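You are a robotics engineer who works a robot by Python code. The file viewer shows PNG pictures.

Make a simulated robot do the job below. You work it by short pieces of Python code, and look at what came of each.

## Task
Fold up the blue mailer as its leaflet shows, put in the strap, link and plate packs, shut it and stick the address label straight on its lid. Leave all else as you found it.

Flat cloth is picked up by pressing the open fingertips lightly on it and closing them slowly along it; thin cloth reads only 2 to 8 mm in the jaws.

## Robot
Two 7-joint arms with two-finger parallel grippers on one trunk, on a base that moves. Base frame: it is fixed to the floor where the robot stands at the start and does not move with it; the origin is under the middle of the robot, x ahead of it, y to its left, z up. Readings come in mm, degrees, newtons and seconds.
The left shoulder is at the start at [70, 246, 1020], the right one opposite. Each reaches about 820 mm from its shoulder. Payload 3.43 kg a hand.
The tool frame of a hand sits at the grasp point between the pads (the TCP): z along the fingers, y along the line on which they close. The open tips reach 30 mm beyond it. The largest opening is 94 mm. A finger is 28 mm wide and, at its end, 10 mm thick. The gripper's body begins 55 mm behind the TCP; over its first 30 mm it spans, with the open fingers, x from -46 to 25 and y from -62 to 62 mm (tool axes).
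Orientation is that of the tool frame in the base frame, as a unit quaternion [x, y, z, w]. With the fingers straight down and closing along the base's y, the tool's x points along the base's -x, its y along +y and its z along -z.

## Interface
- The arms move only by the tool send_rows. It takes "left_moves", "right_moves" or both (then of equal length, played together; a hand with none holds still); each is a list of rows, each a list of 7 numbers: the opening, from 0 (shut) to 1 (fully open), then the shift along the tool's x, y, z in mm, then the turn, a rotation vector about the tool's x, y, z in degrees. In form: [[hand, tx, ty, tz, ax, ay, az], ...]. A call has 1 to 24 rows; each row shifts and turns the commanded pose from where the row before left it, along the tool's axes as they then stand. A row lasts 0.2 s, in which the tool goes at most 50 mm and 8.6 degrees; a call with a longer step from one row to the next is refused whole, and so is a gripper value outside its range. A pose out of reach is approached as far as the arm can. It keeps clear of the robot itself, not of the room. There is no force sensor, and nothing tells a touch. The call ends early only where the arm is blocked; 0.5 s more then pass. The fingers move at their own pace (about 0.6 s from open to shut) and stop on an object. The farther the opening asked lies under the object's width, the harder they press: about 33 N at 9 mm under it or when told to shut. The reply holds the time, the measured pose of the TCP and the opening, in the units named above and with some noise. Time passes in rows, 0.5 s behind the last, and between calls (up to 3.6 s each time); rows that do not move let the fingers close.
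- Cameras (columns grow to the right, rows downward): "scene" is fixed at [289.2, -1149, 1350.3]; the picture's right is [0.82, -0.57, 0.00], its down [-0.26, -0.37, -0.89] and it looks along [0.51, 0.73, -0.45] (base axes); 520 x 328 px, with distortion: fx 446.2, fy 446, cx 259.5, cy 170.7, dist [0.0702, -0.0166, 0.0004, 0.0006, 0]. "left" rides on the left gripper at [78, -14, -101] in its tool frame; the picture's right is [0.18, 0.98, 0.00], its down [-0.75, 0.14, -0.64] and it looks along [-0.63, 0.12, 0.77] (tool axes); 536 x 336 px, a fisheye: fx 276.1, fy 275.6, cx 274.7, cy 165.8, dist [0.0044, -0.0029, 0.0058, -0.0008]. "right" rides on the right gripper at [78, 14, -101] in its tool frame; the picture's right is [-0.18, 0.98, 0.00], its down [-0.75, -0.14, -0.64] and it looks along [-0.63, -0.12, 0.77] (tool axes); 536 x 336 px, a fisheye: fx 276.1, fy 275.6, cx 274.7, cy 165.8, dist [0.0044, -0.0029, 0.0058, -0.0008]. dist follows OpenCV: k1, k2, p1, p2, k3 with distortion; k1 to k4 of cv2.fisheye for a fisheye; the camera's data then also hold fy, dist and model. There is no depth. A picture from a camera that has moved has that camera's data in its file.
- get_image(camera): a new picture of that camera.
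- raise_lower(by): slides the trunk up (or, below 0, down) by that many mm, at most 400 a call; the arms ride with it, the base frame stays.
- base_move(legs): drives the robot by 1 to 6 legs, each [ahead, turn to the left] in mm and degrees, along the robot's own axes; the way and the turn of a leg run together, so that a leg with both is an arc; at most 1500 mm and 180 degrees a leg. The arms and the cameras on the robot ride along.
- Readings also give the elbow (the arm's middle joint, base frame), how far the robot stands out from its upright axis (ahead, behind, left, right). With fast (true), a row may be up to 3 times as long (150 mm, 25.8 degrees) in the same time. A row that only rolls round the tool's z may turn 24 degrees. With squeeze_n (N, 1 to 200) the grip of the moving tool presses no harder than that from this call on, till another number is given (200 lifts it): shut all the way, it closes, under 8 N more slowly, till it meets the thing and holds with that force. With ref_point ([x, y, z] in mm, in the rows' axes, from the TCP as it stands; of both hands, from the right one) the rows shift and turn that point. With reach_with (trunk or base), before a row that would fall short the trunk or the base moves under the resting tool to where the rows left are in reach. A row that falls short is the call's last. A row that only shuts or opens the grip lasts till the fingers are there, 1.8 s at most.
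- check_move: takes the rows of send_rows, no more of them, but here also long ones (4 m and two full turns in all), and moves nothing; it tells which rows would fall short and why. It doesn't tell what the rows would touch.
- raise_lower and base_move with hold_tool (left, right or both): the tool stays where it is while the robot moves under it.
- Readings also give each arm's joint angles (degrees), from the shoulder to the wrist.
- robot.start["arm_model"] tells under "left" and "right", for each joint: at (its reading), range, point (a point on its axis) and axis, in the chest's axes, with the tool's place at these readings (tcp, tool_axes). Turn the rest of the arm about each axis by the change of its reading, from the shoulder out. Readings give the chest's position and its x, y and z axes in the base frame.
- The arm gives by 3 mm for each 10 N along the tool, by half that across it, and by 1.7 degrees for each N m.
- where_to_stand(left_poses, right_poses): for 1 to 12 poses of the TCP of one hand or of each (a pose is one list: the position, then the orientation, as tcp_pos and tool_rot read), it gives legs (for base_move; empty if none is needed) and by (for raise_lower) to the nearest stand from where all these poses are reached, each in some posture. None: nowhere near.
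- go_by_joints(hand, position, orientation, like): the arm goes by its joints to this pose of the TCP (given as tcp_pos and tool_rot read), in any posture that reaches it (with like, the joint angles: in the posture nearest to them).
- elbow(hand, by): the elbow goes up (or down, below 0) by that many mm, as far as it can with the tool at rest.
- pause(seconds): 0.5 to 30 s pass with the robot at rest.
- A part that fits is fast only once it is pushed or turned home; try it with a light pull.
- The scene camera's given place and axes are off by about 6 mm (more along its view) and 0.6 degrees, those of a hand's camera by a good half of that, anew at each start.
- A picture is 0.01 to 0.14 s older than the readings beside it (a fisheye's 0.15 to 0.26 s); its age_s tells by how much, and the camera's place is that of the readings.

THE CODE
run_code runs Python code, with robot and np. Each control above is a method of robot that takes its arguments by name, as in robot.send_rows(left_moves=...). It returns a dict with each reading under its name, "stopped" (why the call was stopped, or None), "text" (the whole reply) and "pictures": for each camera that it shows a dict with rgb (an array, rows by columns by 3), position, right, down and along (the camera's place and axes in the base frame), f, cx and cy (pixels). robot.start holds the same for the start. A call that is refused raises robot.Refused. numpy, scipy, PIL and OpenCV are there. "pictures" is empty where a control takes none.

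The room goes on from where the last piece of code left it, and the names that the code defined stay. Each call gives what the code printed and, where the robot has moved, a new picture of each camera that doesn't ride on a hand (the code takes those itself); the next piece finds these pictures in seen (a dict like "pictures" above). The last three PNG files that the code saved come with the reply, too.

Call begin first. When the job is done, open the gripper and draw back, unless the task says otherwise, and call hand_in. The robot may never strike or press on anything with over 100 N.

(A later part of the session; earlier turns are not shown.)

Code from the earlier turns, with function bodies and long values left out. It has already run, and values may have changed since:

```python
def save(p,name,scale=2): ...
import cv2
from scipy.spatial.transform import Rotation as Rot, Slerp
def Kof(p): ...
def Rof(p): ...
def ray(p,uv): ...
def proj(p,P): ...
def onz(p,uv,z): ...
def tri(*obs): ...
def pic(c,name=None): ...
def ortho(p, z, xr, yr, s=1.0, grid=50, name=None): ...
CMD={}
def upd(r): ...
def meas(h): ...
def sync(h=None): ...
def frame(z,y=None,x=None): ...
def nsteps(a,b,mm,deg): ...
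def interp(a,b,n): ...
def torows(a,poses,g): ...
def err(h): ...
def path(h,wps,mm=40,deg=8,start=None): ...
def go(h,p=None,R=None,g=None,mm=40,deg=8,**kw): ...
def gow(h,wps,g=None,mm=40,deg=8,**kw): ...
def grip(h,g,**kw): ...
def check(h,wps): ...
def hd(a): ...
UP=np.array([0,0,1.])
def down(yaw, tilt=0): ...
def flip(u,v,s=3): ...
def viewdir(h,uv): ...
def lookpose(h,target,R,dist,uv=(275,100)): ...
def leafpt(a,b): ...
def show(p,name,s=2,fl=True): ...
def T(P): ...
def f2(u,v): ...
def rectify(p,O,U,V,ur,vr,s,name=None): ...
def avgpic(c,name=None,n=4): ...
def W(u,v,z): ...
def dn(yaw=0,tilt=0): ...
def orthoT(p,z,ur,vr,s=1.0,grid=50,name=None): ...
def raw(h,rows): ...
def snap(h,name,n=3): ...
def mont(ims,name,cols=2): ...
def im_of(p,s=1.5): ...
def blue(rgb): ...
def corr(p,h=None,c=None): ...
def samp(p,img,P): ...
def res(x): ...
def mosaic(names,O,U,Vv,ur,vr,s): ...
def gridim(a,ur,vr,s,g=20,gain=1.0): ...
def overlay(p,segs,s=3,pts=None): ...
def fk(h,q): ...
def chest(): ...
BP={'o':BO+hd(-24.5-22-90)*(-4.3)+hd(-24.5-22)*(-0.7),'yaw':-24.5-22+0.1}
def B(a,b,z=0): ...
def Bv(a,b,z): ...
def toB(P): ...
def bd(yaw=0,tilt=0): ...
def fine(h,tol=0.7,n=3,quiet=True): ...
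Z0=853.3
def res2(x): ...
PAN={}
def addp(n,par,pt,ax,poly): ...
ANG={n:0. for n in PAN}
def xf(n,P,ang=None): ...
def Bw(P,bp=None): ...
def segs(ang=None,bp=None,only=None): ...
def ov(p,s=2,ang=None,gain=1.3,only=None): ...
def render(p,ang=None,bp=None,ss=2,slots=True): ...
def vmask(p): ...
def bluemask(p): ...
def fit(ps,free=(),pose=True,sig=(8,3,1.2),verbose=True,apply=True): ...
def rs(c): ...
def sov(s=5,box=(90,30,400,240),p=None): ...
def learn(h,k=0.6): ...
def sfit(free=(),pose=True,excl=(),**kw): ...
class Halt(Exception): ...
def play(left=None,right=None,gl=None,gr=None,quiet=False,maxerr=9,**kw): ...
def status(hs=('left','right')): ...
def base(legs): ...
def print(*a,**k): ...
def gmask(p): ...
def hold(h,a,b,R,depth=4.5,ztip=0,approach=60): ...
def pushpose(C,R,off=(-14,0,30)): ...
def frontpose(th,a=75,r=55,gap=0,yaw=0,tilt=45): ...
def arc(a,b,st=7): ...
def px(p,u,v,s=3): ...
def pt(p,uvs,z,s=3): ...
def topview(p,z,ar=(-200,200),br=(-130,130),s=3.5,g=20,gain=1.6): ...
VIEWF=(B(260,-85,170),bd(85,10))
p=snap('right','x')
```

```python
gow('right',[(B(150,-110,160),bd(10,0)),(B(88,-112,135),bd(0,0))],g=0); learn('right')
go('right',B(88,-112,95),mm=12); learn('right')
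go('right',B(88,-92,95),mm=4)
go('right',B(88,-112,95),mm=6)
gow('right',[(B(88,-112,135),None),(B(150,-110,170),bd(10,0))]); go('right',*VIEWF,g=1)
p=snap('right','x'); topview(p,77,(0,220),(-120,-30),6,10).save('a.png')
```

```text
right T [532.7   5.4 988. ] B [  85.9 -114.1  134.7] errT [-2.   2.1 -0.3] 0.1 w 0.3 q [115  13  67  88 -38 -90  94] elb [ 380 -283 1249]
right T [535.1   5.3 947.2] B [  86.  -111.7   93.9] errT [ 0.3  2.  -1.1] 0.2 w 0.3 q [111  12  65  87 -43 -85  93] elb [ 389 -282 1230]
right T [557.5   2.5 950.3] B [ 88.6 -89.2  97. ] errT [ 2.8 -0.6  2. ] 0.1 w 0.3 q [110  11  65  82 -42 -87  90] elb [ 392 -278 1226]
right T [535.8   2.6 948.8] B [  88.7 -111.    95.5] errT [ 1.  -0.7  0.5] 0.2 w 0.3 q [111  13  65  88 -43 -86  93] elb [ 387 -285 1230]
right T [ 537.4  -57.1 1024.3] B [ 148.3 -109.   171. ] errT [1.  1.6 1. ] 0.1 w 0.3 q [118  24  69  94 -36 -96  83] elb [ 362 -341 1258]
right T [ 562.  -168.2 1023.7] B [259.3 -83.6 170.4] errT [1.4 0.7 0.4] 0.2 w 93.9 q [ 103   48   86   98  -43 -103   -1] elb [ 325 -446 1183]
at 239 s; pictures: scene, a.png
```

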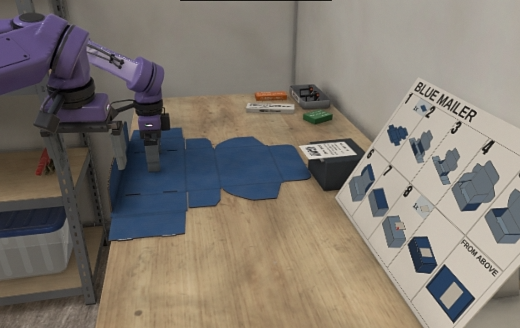

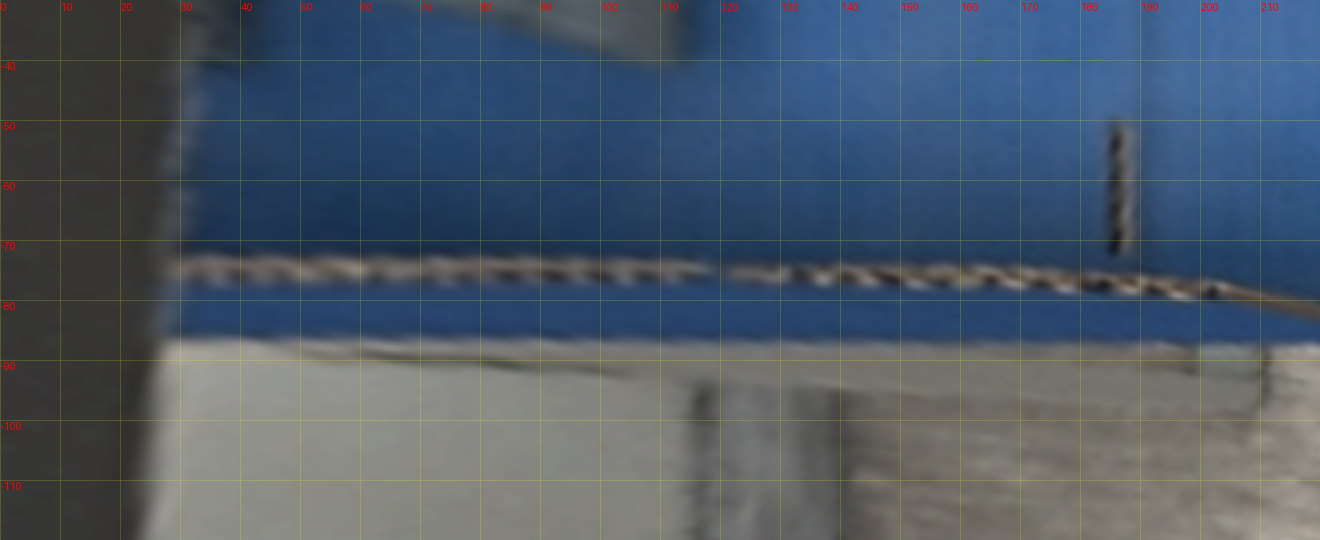

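```python
ANG['F']=90.5
go('left',B(-45,0,42),mm=8); go('left',B(0,-35,38),mm=15); learn('left')
go('left',B(0,-60.7-32,38),mm=5)
BP['o']=B(0,-32)
go('left',B(0,-30,40),mm=8); go('left',B(0,-10,150))
p=snap('right','x'); p2=snap('left','y'); fit([p,p2]); mont([ov(p),ov(p2)],'a.png',1)
```

```text
left T [649.8 136.7 894.7] B [-46.2   2.1  41.4] errT [ 2.1  1.2 -0.6] 0.1 w 93.9 q [ 94  23  75  66 -53 -94  69] elb [ 381  333 1143]
left T [612.   91.4 890.8] B [ -0.7 -35.4  37.5] errT [-0.4  0.7 -0.5] 0.3 w 93.9 q [ 95  22  74  75 -54 -92  78] elb [ 382  328 1150]
left T [557.1  91.  890.2] B [  0.1 -90.3  36.9] errT [ 2.4 -0.1 -1.1] 0.1 w 93.9 q [ 99  28  71  92 -56 -89  86] elb [ 368  356 1163]
left T [586.6  90.9 894.2] B [ -0.  -28.8  40.9] errT [1.2 0.  0.9] 0.2 w 93.9 q [ 97  25  71  83 -55 -89  81] elb [ 377  338 1166]
left T [ 608.2   91.1 1004.7] B [ -0.3  -7.2 151.4] errT [2.8 0.3 1.4] 0.2 w 93.9 q [ 107   23   74   77  -41 -103   82] elb [ 373  331 1218]
box at [619.9  89.3 853.3] yaw -1.82 {} rms 0.0713
at 247 s; pictures: scene, a.png
```

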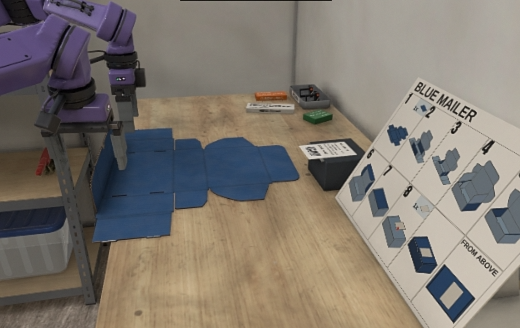

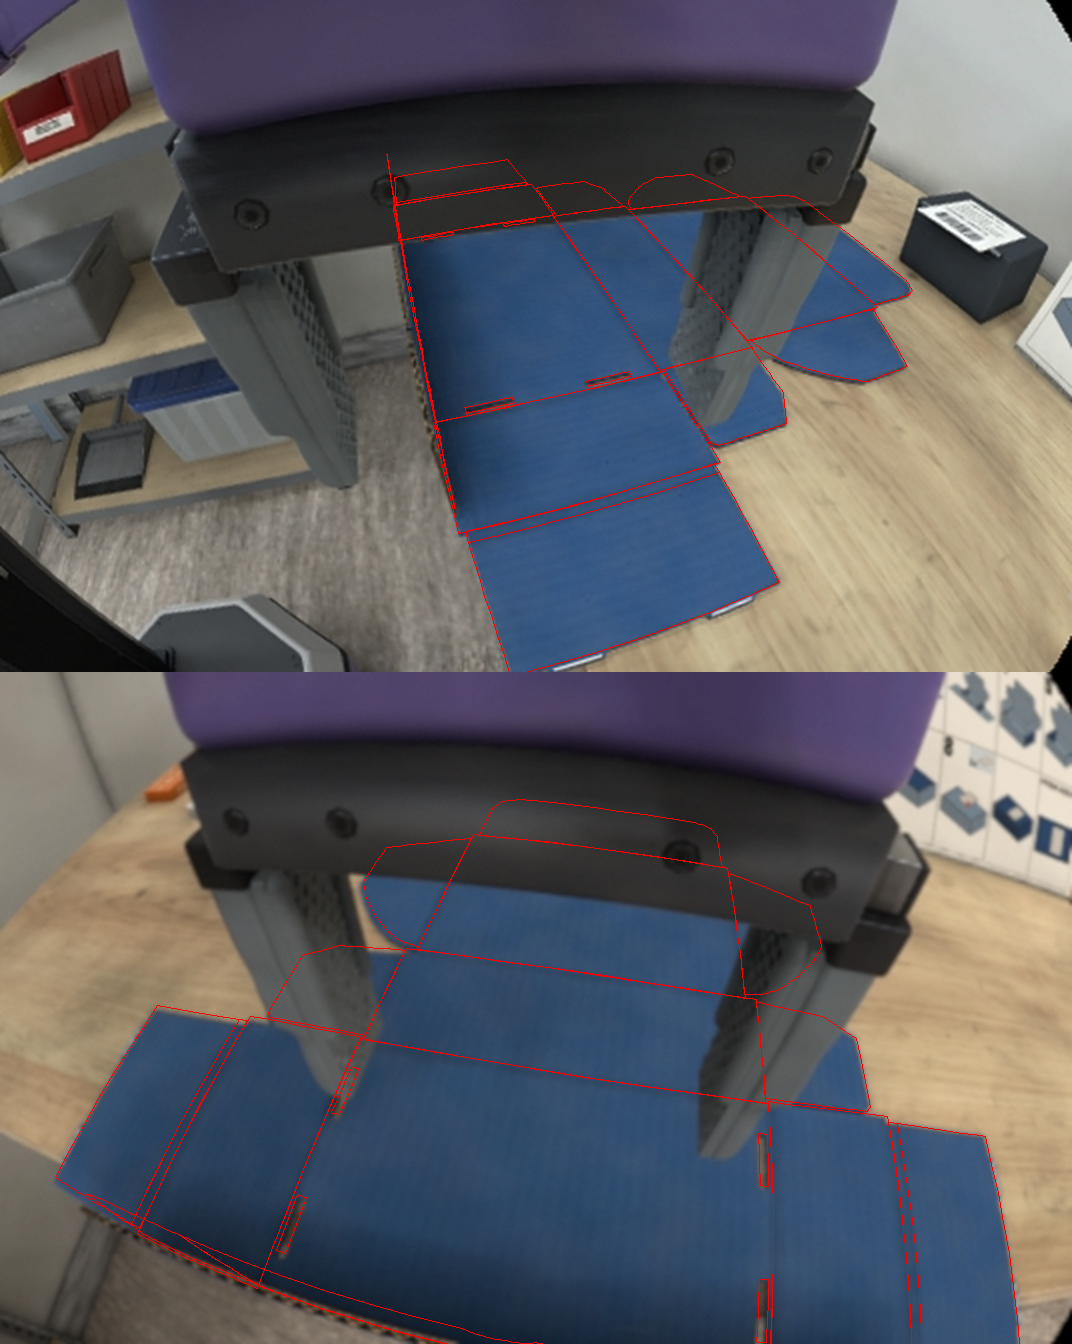

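```python
go('right',B(280,-85,190),bd(20,0),g=0)
base([[200,0]])
hold('left',0,5,bd(0))
go('right',B(200,248,70),bd(0)); learn('right')
go('right',B(200,248,35),mm=10); learn('right')
go('right',B(200,248,25.5),mm=4)
go('right',B(188,248,25.5),mm=3)
p=snap('right','x'); ov(p).save('a.png')
```

```text
right T [ 533.6 -189.9 1042. ] B [280.4 -82.3 188.7] errT [ 2.7 -0.5 -1.3] 0.3 w 0.1 q [ 120   47   69  104  -37 -106   68] elb [ 313 -442 1243]
None robot [245.4  -3.6] 0.1
left T [625.6  89.1 883.2] B [ 0.1  5.6 29.9] errT [ 0.6 -0.1  4.4] 0.3 w 93.8 q [104  36  65 122 -66 -83 105] elb [ 551  391 1188]
right T [ 863.1 -112.9  929.5] B [198.8 246.1  76.2] errT [-1.9  1.3  6.2] 0.4 w 0.1 q [100  18  68  63 -44 -93  70] elb [ 597 -309 1177]
right T [ 863.8 -111.7  886.5] B [197.5 246.7  33.2] errT [-1.3  2.5 -1.8] 0.3 w 0.1 q [ 97  17  66  61 -47 -88  67] elb [ 601 -304 1158]
right T [ 865.1 -115.9  881.4] B [201.7 248.1  28.1] errT [ 0.1 -1.7  2.6] 0.1 w 0.1 q [ 96  17  65  61 -48 -87  66] elb [ 604 -302 1157]
right T [ 865.9 -105.1  880.1] B [190.9 248.8  26.8] errT [ 0.7 -2.9  1.3] 0.3 w 0.1 q [ 96  15  65  59 -47 -87  67] elb [ 605 -293 1156]
at 261 s; pictures: scene, a.png
```

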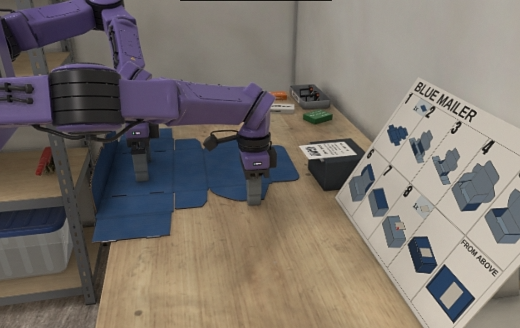

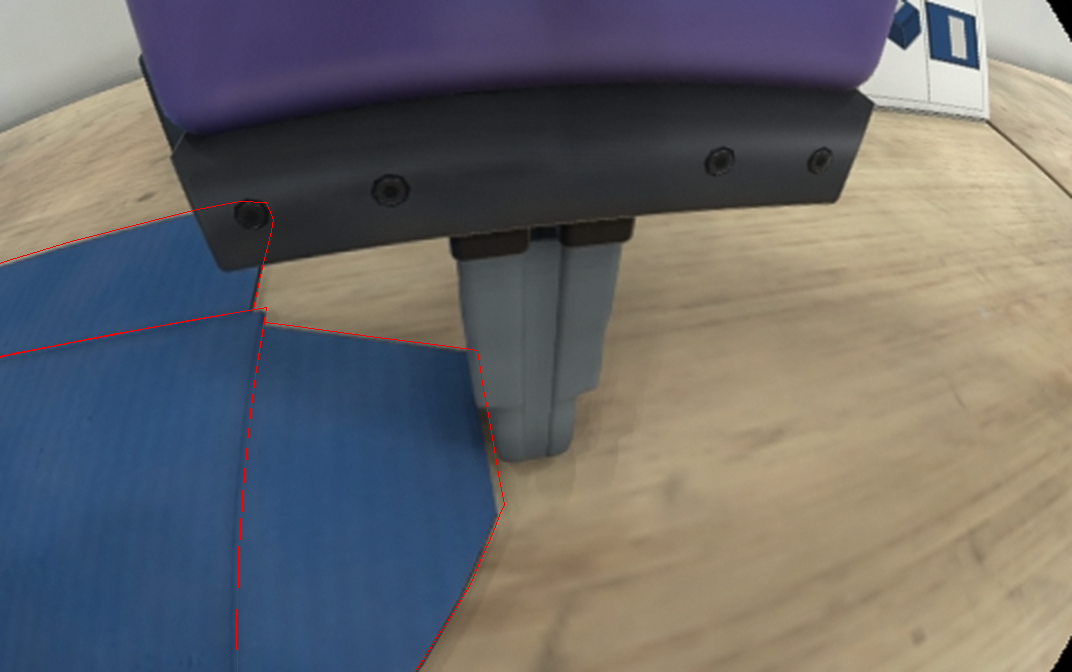

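```python
go('right',B(184,248,26),mm=2)
p=snap('right','x'); i1=ov(p)
Lw=67.5
def wingpose(th,d): t=np.radians(th); return (B(109.5+Lw*np.cos(t)+10-d,248,27+Lw*np.sin(t)),bd(0))
gow('right',[wingpose(t,d) for t,d in((2,3.5),(4,4),(7,4.5),(10,5),(14,5),(18,5),(22,5),(26,5),(30,5))],mm=10)
p=snap('right','x'); mont([i1,ov(p)],'a.png',1)
```

```text
right T [ 867.  -100.6  879.4] B [186.4 249.8  26.1] errT [ 1.7 -2.4  0.1] 0.3 w 0.1 q [ 97  15  65  59 -46 -88  67] elb [ 606 -291 1149]
right T [866.5 -87.8 913.4] B [173.5 249.1  60.1] errT [ 1.1 -0.6 -0.6] 0.2 w 0.1 q [100  13  65  58 -42 -91  70] elb [ 603 -283 1173]
at 265 s; pictures: scene, a.png
```

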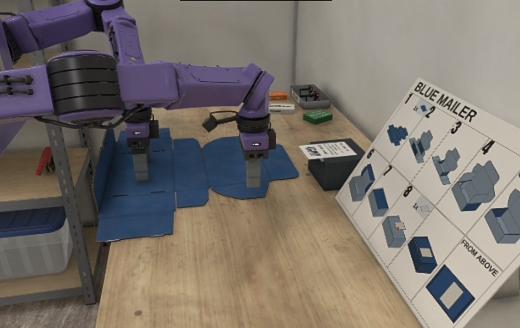

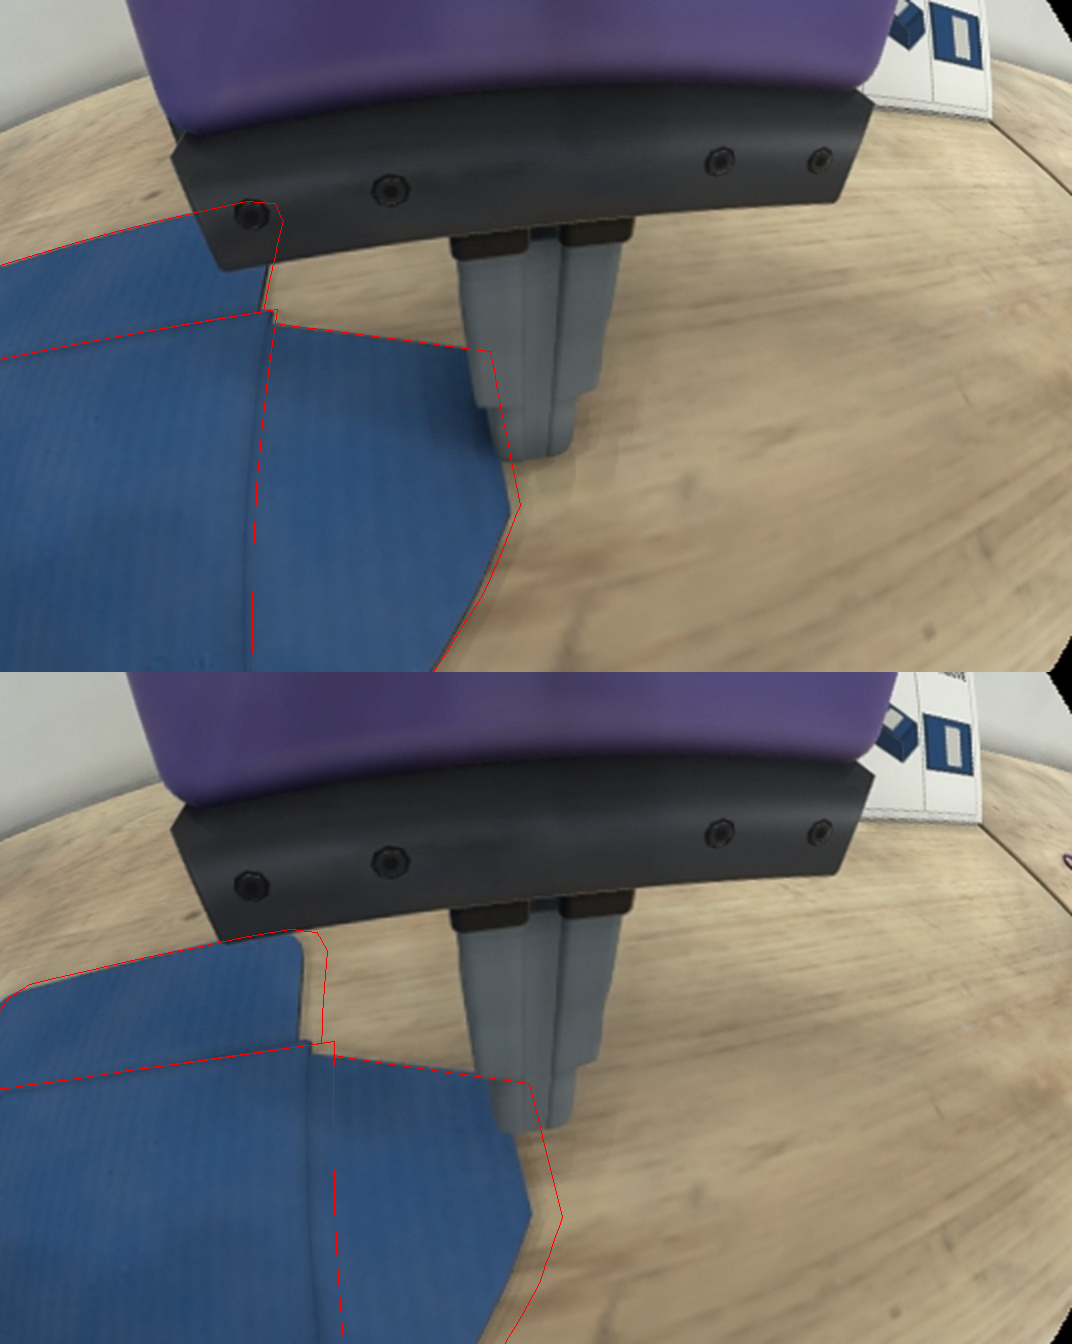

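```python
sov(box=(60,70,370,280)).save('a.png'); pl=snap('left','y'); ov(pl).save('b.png')
```

```text
at 266 s; pictures: scene, a.png, b.png
```

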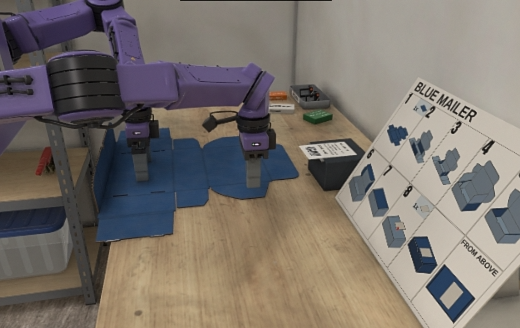

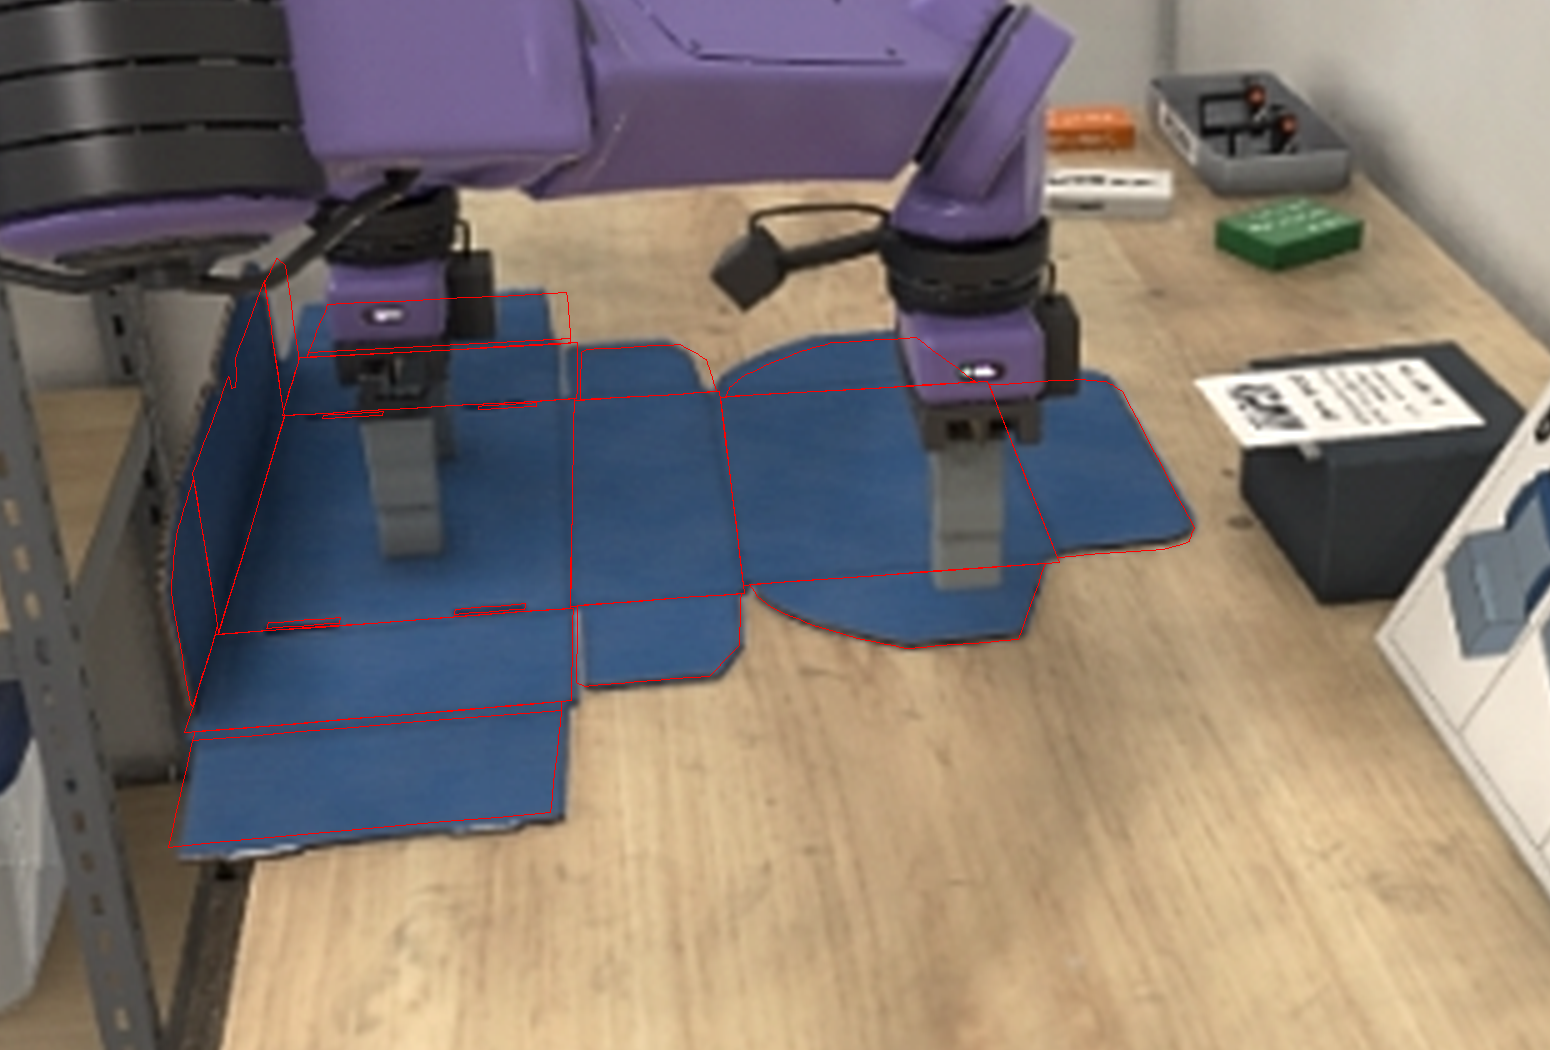

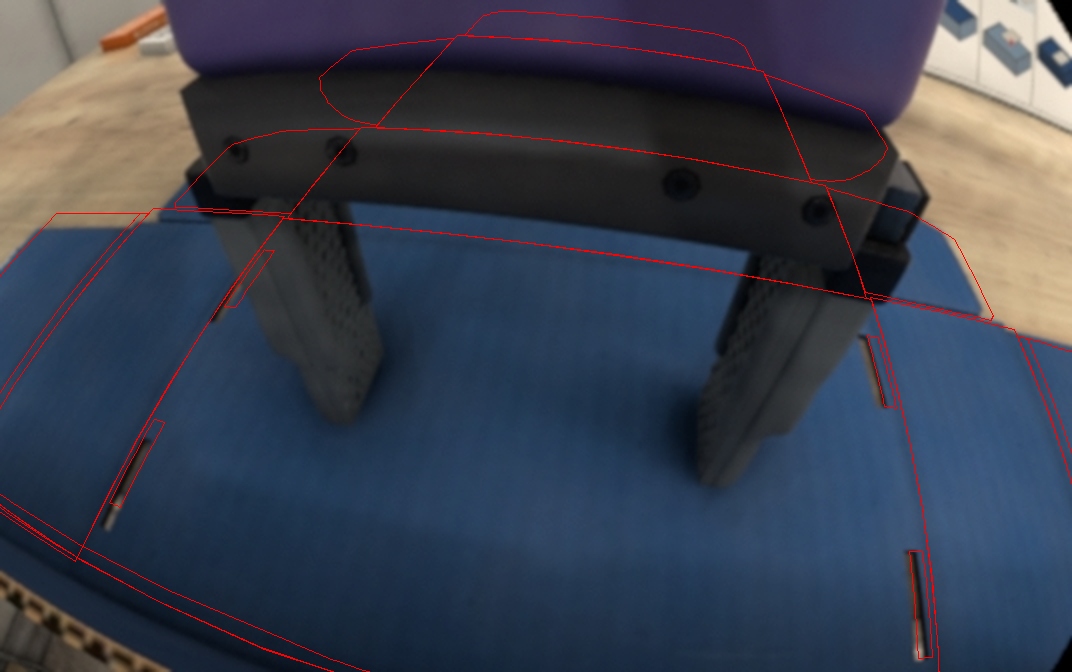

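```python
go('right',B(230,230,120),mm=25); go('right',B(300,100,190),bd(70,0),g=1)
go('left',B(0,5,60),mm=10); go('left',B(-20,0,150))
BP['yaw']+=2
p=snap('right','x'); p2=snap('left','y'); fit([p,p2]); mont([ov(p),ov(p2)],'a.png',1); topview(p2,77,(-150,150),(-120,-30),4,10).save('b.png')
```

```text
right T [ 845.2 -143.4  976.4] B [229.5 228.6 123.1] errT [-1.4  0.5  3.1] 0.3 w 0.1 q [110  26  64  72 -38 -96  72] elb [ 581 -345 1210]
right T [ 714.9 -213.  1043.3] B [301.   99.3 190. ] errT [-0.7 -0.9  0. ] 0.5 w 93.5 q [ 116   55   76  109  -37 -113   22] elb [ 495 -461 1215]
left T [624.3  89.8 915.1] B [-0.5  4.4 61.8] errT [-0.6  0.5  1.8] 0.2 w 93.8 q [109  37  67 123 -58 -86 105] elb [ 544  402 1202]
left T [ 619.1  108.3 1003.5] B [-19.   -1.1 150.2] errT [-1.1 -1.   0.2] 0.3 w 93.8 q [119  42  70 125 -43 -95 104] elb [ 515  420 1247]
box at [617.1  90.7 853.3] yaw 0.05 {} rms 0.0925
at 273 s; pictures: scene, a.png, b.png
```

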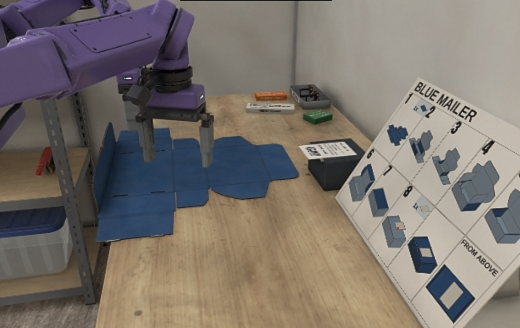

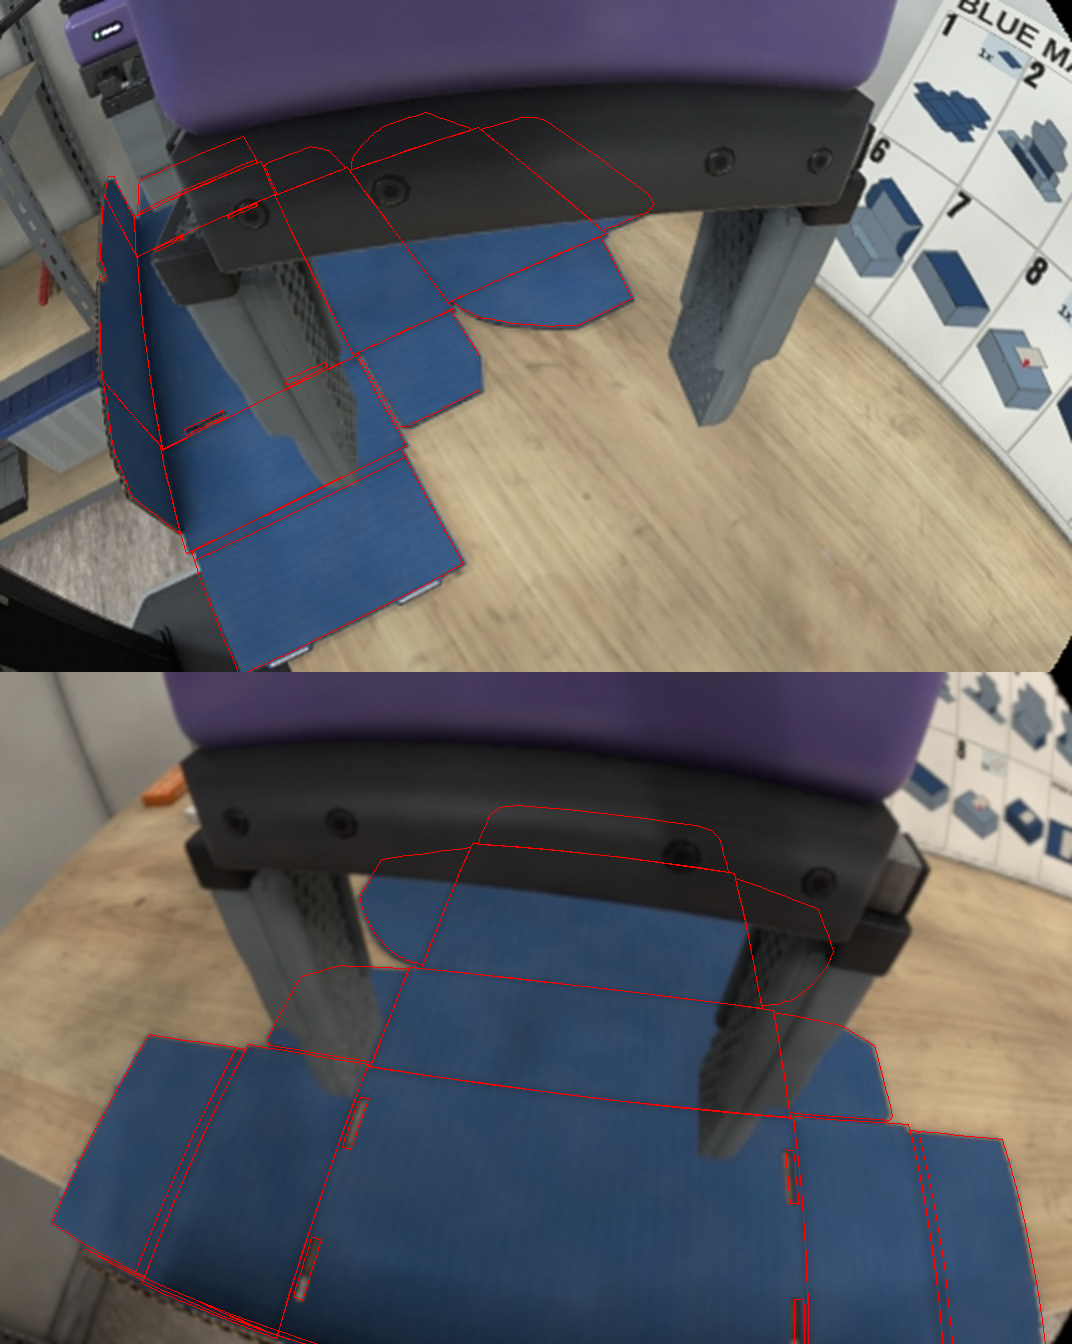

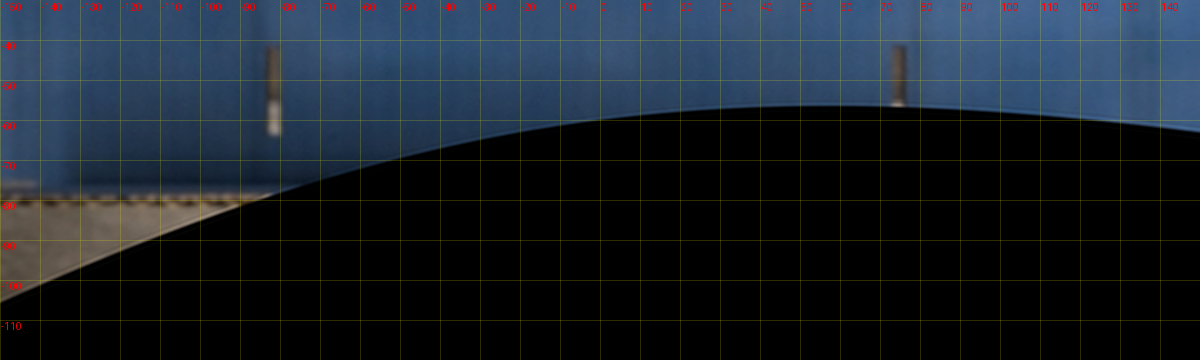

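```python
ANG['F']=88.5
def gboxes(h,g):
    w=47*g; cy=-14 if h=='left' else 14
    Bx={'tipA':((-14,w,0),(14,w+10,30)),'tipB':((-14,-w-10,0),(14,-w,30)),'finA':((-14,w,-55),(14,w+14.5,0)),'finB':((-14,-w-14.5,-55),(14,-w,0)),
        'body':((-25,-47,-105),(25,47,-55)),'rail':((-15,-max(47,w+15),-68),(15,max(47,w+15),-44 if w>32 else -55)),'box':((-46,-21,-96),(-25,21,-56)),'flange':((-33,-33,-135),(33,33,-105)),'wrist':((-45,-45,-235),(45,45,-135)),
        'cam':((64,cy-20,-130),(102,cy+20,-92)),'stalk':((30,min(0,cy)-8,-140),(85,max(0,cy)+8,-110))}
    return {k:(np.array(a,float),np.array(b,float)) for k,(a,b) in Bx.items()}
def boxdist(Pl,lo,hi):
    d=np.maximum(lo-Pl,Pl-hi); return np.linalg.norm(np.maximum(d,0),axis=1)+np.minimum(d.max(1),0)
PS={}
for n in PAN:
    poly=PAN[n][3][:,:2]; lo,hi=poly.min(0),poly.max(0)
    G=np.stack(np.meshgrid(np.arange(lo[0],hi[0],4),np.arange(lo[1],hi[1],4)),-1).reshape(-1,2)
    G=np.array([q for q in G if cv2.pointPolygonTest(poly.astype(np.float32),(float(q[0]),float(q[1])),False)>=0])
    E=np.concatenate([np.linspace(poly[i],poly[(i+1)%len(poly)],int(np.linalg.norm(poly[i]-poly[(i+1)%len(poly)])/2)+2) for i in range(len(poly))])
    Q=np.r_[G,E]; PS[n]=np.c_[Q,np.full(len(Q),-1.4)]
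def gpts(h,pose,g):
    out={}
    for k,(lo,hi) in gboxes(h,g).items():
        ax=[np.linspace(lo[i],hi[i],max(2,int((hi[i]-lo[i])/10)+1)) for i in range(3)]
        out[k]=pose[0]+pose[1].apply(np.stack(np.meshgrid(*ax),-1).reshape(-1,3))
    return out
OBST={'disp':((1003,-100,850),(1160,25,935)),'leaflet':((1055,-560,850),(1250,-130,1130)),'wall':((1255,-2000,0),(1400,2000,2500))}
def clear(h,pose,g,ang=None,other=None,lim=10,bp=None):
    out=[]; bx=gboxes(h,g); Ri=pose[1].inv()
    for n in PAN:
        Pl=Ri.apply(Bw(xf(n,PS[n],ang),bp)-pose[0]); ds={k:boxdist(Pl,*b).min()-1.4 for k,b in bx.items()}
        for grp in(('tipA','tipB','finA','finB'),('body','rail','box','flange','wrist','cam','stalk')):
            k=min(grp,key=ds.get)
            if ds[k]<lim: out.append(f'{n}-{k}:{ds[k]:.0f}')
    gp=gpts(h,pose,g)
    for k,P in gp.items():
        Pt=T(P); d=boxdist(Pt,np.array([578,-3000,815.]),np.array([1250,690,850.5])).min()
        if d<lim and k not in('finA','finB'): out.append(f'table-{k}:{d:.0f}')
        for on,(lo,hi) in OBST.items():
            d=boxdist(Pt,np.array(lo,float),np.array(hi,float)).min()
            if d<lim+10: out.append(f'{on}-{k}:{d:.0f}')
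    if other is not None:
        oh='left' if h=='right' else 'right'; best=(1e9,)
        for k2,P in gpts(oh,*other).items():
            Pl=Ri.apply(P-pose[0])
            for k,b in bx.items(): best=min(best,(boxdist(Pl,*b).min(),k,k2))
        if best[0]<lim+20: out.append(f'HANDS {best[1]}-{best[2]}:{best[0]:.0f}')
    return ' '.join(out)
def A_(**k): a=dict(ANG); a.update(k); return a
def bf(z,x=None,y=None): return frame(Bv(*z),x=None if x is None else Bv(*x),y=None if y is None else Bv(*y))
def sideR(s,tilt,yaw=0):
    # tool comes from side s (+1 right), pointing inward and down; camera toward the robot; yaw>0 points it toward the back
    t=np.radians(tilt); y=np.radians(yaw); d=np.array([-s*np.cos(y),np.sin(y),0]); x=np.array([-s*np.sin(y),-np.cos(y),0])
    return bf(d*np.sin(t)+np.array([0,0,-np.cos(t)]),x=x)
def tip(h_pt,R,off=(0,0,30)): return (B(*h_pt)-R.apply(off),R)
Rr=sideR(1,60); print(Rr.apply([0,1,0])@UP)
P_ins=tip((150,240,-1.5),Rr,(0,-10,30)); print(clear('right',P_ins,0,lim=8))
Rl=bd(-90); PIN=(B(-40,-77.5,62),Rl)
print(check('left',[(PIN[0]+UP*80,Rl),PIN,(PIN[0]+Bv(0,15,100),Rot.from_rotvec(Bv(-1,0,0)*np.radians(15))*Rl)])['text'])
print(check('right',[(P_ins[0]+Bv(80,0,60),Rr),(P_ins[0]+Bv(80,0,0),Rr),P_ins])['text'])
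```

```text
0.8660254037844386
Wr-tipB:-1 table-tipB:1
every row is in reach
every row is in reach
at 273 s; pictures: scene
```

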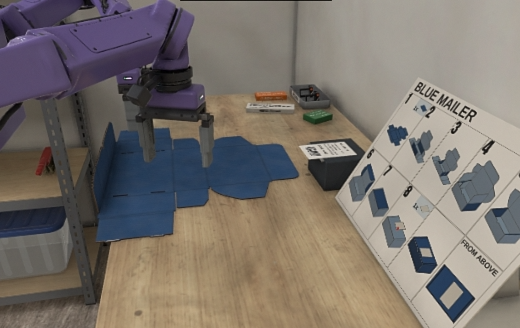

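```python
go('right',P_ins[0]+Bv(90,-10,70),Rr,g=0); learn('right')
go('left',PIN[0]+UP*80,Rl,g=0.35); learn('left')
go('left',*PIN,mm=15); learn('left'); go('left',*PIN)
grip('left',0,squeeze_n=25)
HINGEF=B(-40,-76.2,-1.4)
def liftpose(h,pitch,db=0):
    Q=Rot.from_rotvec(Bv(-1,0,0)*np.radians(pitch)); return (HINGEF+Bv(0,db,h)+Q.apply(PIN[0]-HINGEF),Q*Rl)
gow('left',[liftpose(50,9)],mm=8)
sov(box=(60,70,370,280)).save('a.png'); show(pic('right'),'b.png')
```

```text
right T [ 851.7 -166.5  944.7] B [261.4 229.9  91.4] errT [-0.1 -0.5 -0.8] 0.6 w 0.0 q [ 86  46  80  68  -4 -76  21] elb [ 543 -427 1113]
left T [538.6 130.  998. ] B [-40.8 -77.8 144.7] errT [-0.3  0.7  2.7] 0.3 w 33.0 q [ 107   54   85  143  -44 -106   32] elb [ 494  461 1196]
left T [538.3 127.3 915.6] B [-38.  -78.1  62.3] errT [-0.6 -2.   0.3] 0.1 w 33.0 q [  93   52   78  142  -65 -100   31] elb [ 503  457 1147]
left T [538.8 129.1 915.2] B [-39.8 -77.6  61.9] errT [-0.1 -0.2 -0.1] 0.2 w 33.0 q [  93   52   78  143  -65 -100   31] elb [ 510  463 1149]
left T [538.5 129.2 914.9] B [-39.9 -77.9  61.6] errT [-0.4 -0.1 -0.4] 0.2 w 7.3 q [  93   53   78  143  -65 -100   31] elb [ 510  463 1149]
left T [549.8 129.1 963.8] B [-39.6 -66.6 110.5] errT [ 0.9 -0.4 -0.9] 0.4 w 7.2 q [ 100   52   82  136  -43 -105   25] elb [ 504  453 1172]
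at 284 s; pictures: scene, a.png, b.png
```

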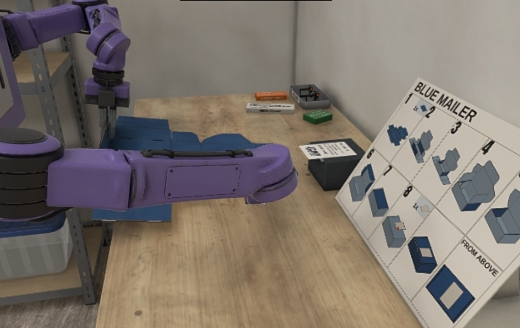

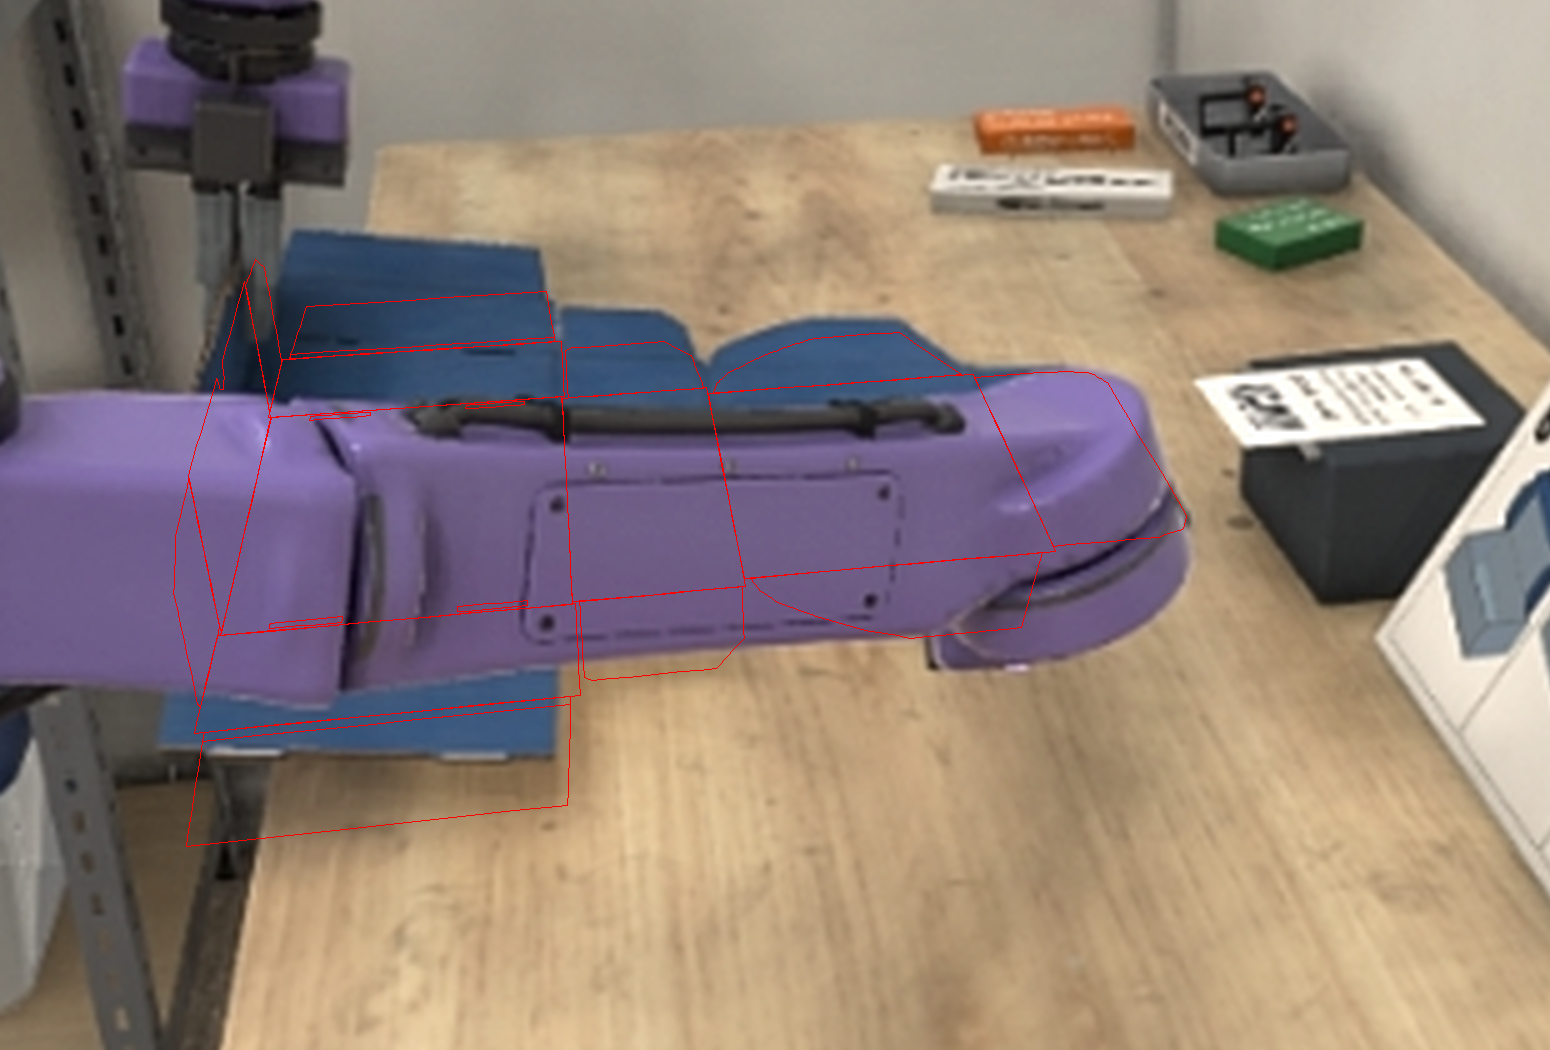

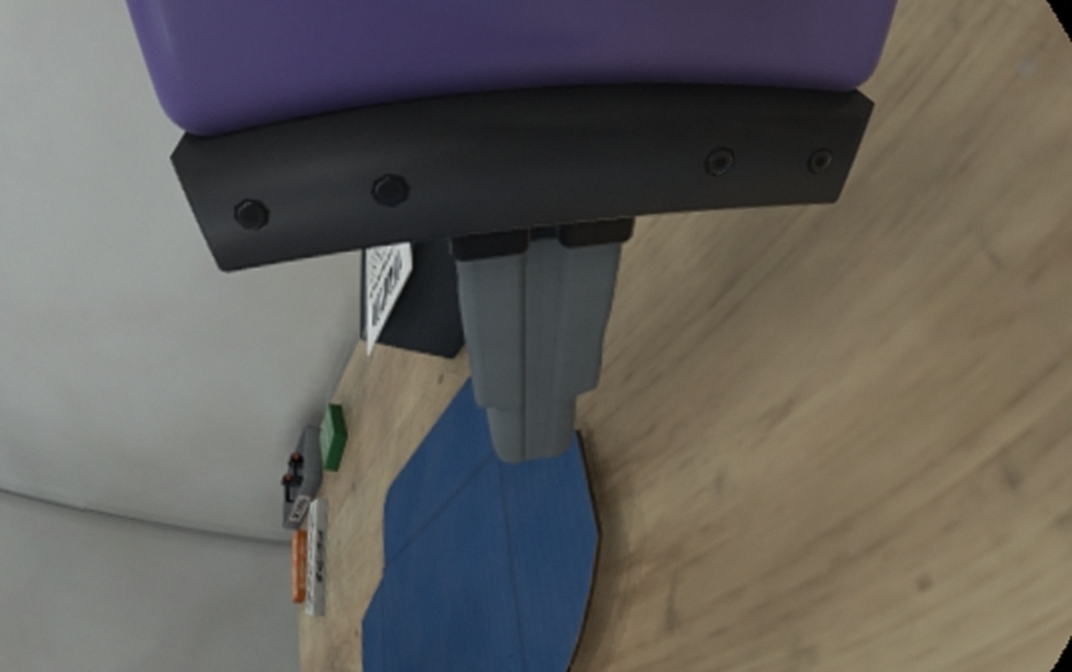

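```python
gow('left',[liftpose(115,16.5)],mm=8)
P0=tip((205,228,1.5),Rr,(0,-10,30))
go('right',P0[0]+UP*12,Rr,mm=15); learn('right'); go('right',*P0,mm=6)
p=snap('right','x')
def tiltsegs(h):
    th=np.degrees(np.arcsin(h/452.)); Q=Rot.from_rotvec(Bv(-1,0,0)*np.radians(th)); H=B(0,-76.2,0)
    return [H+UP*h+Q.apply(s-H) for s in segs()]
overlay(corr(p),tiltsegs(115),2).save('a.png')
```

```text
left T [ 558.5  129.5 1028.2] B [-39.8 -57.9 174.9] errT [ 1.6 -0.2  0.1] 0.4 w 7.2 q [ 109   50   84  128  -21 -114   25] elb [ 507  446 1207]
right T [ 850.9 -130.6  892.2] B [225.6 229.7  38.9] errT [1.7 0.5 1.7] 0.5 w 0.0 q [ 80  40  79  64  -5 -70  15] elb [ 557 -408 1094]
right T [ 849.1 -132.5  877.5] B [227.4 227.9  24.2] errT [-0.1 -1.5 -1. ] 0.6 w 0.0 q [ 78  39  80  63  -4 -70  12] elb [ 553 -403 1086]
at 289 s; pictures: scene, a.png
```

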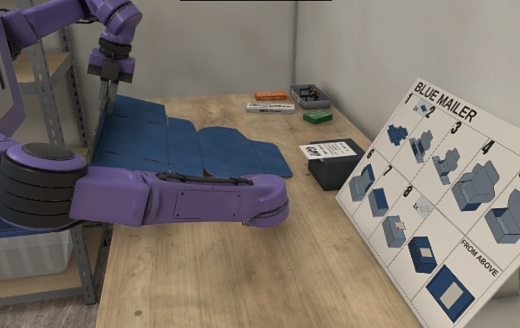

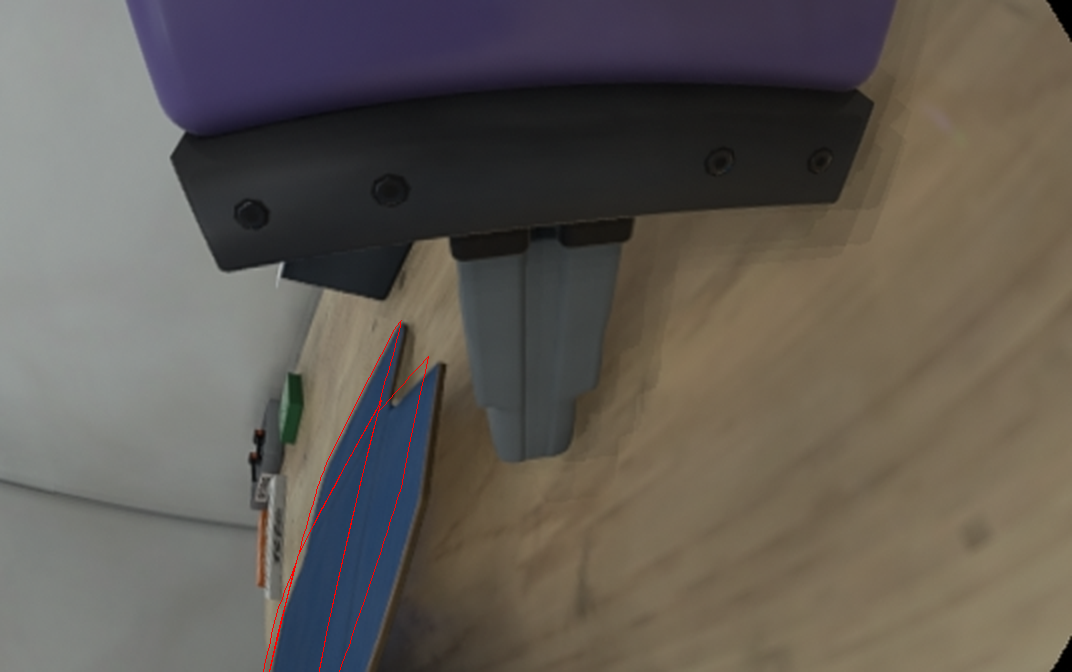

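```python
P1=tip((152,232,2),Rr,(0,-10,30))
go('right',*P1,mm=8)
gow('left',[liftpose(60,7),liftpose(20,1),liftpose(1,0)],mm=8)
p=snap('right','x'); ov(p).save('a.png')
grip('left',0.3,squeeze_n=200)
go('left',CMD['left'][0]+UP*85,mm=15)
go('left',B(0,-20,150),bd(0),g=1)
pl=snap('left','y'); ov(pl).save('b.png'); sov(box=(60,70,370,280)).save('c.png')
```

```text
right T [852.2 -80.2 877.4] B [175.2 231.9  24.1] errT [-0.  -2.2 -1.6] 0.6 w 0.0 q [ 79  34  78  62  -5 -65  13] elb [ 571 -381 1084]
left T [538.6 130.9 914.8] B [-41.6 -77.7  61.5] errT [-0.3  1.6 -1.5] 0.7 w 7.1 q [ 97  53  78 143 -62 -99  31] elb [ 499  462 1150]
left T [538.7 130.7 914.6] B [-41.4 -77.6  61.3] errT [-0.2  1.4 -1.7] 0.2 w 28.2 q [ 97  53  78 143 -62 -99  30] elb [ 499  462 1150]
left T [ 536.9  131.1 1000.8] B [-41.9 -79.5 147.5] errT [-2.   1.8 -0.5] 0.2 w 28.2 q [ 109   54   84  143  -43 -105   31] elb [ 490  463 1201]
left T [ 598.1   91.1 1003.7] B [ -0.7 -19.  150.4] errT [1.  0.8 0.4] 0.5 w 94.0 q [123  39  69 127 -41 -92 108] elb [ 515  406 1259]
at 301 s; pictures: scene, a.png, b.png, c.png
```

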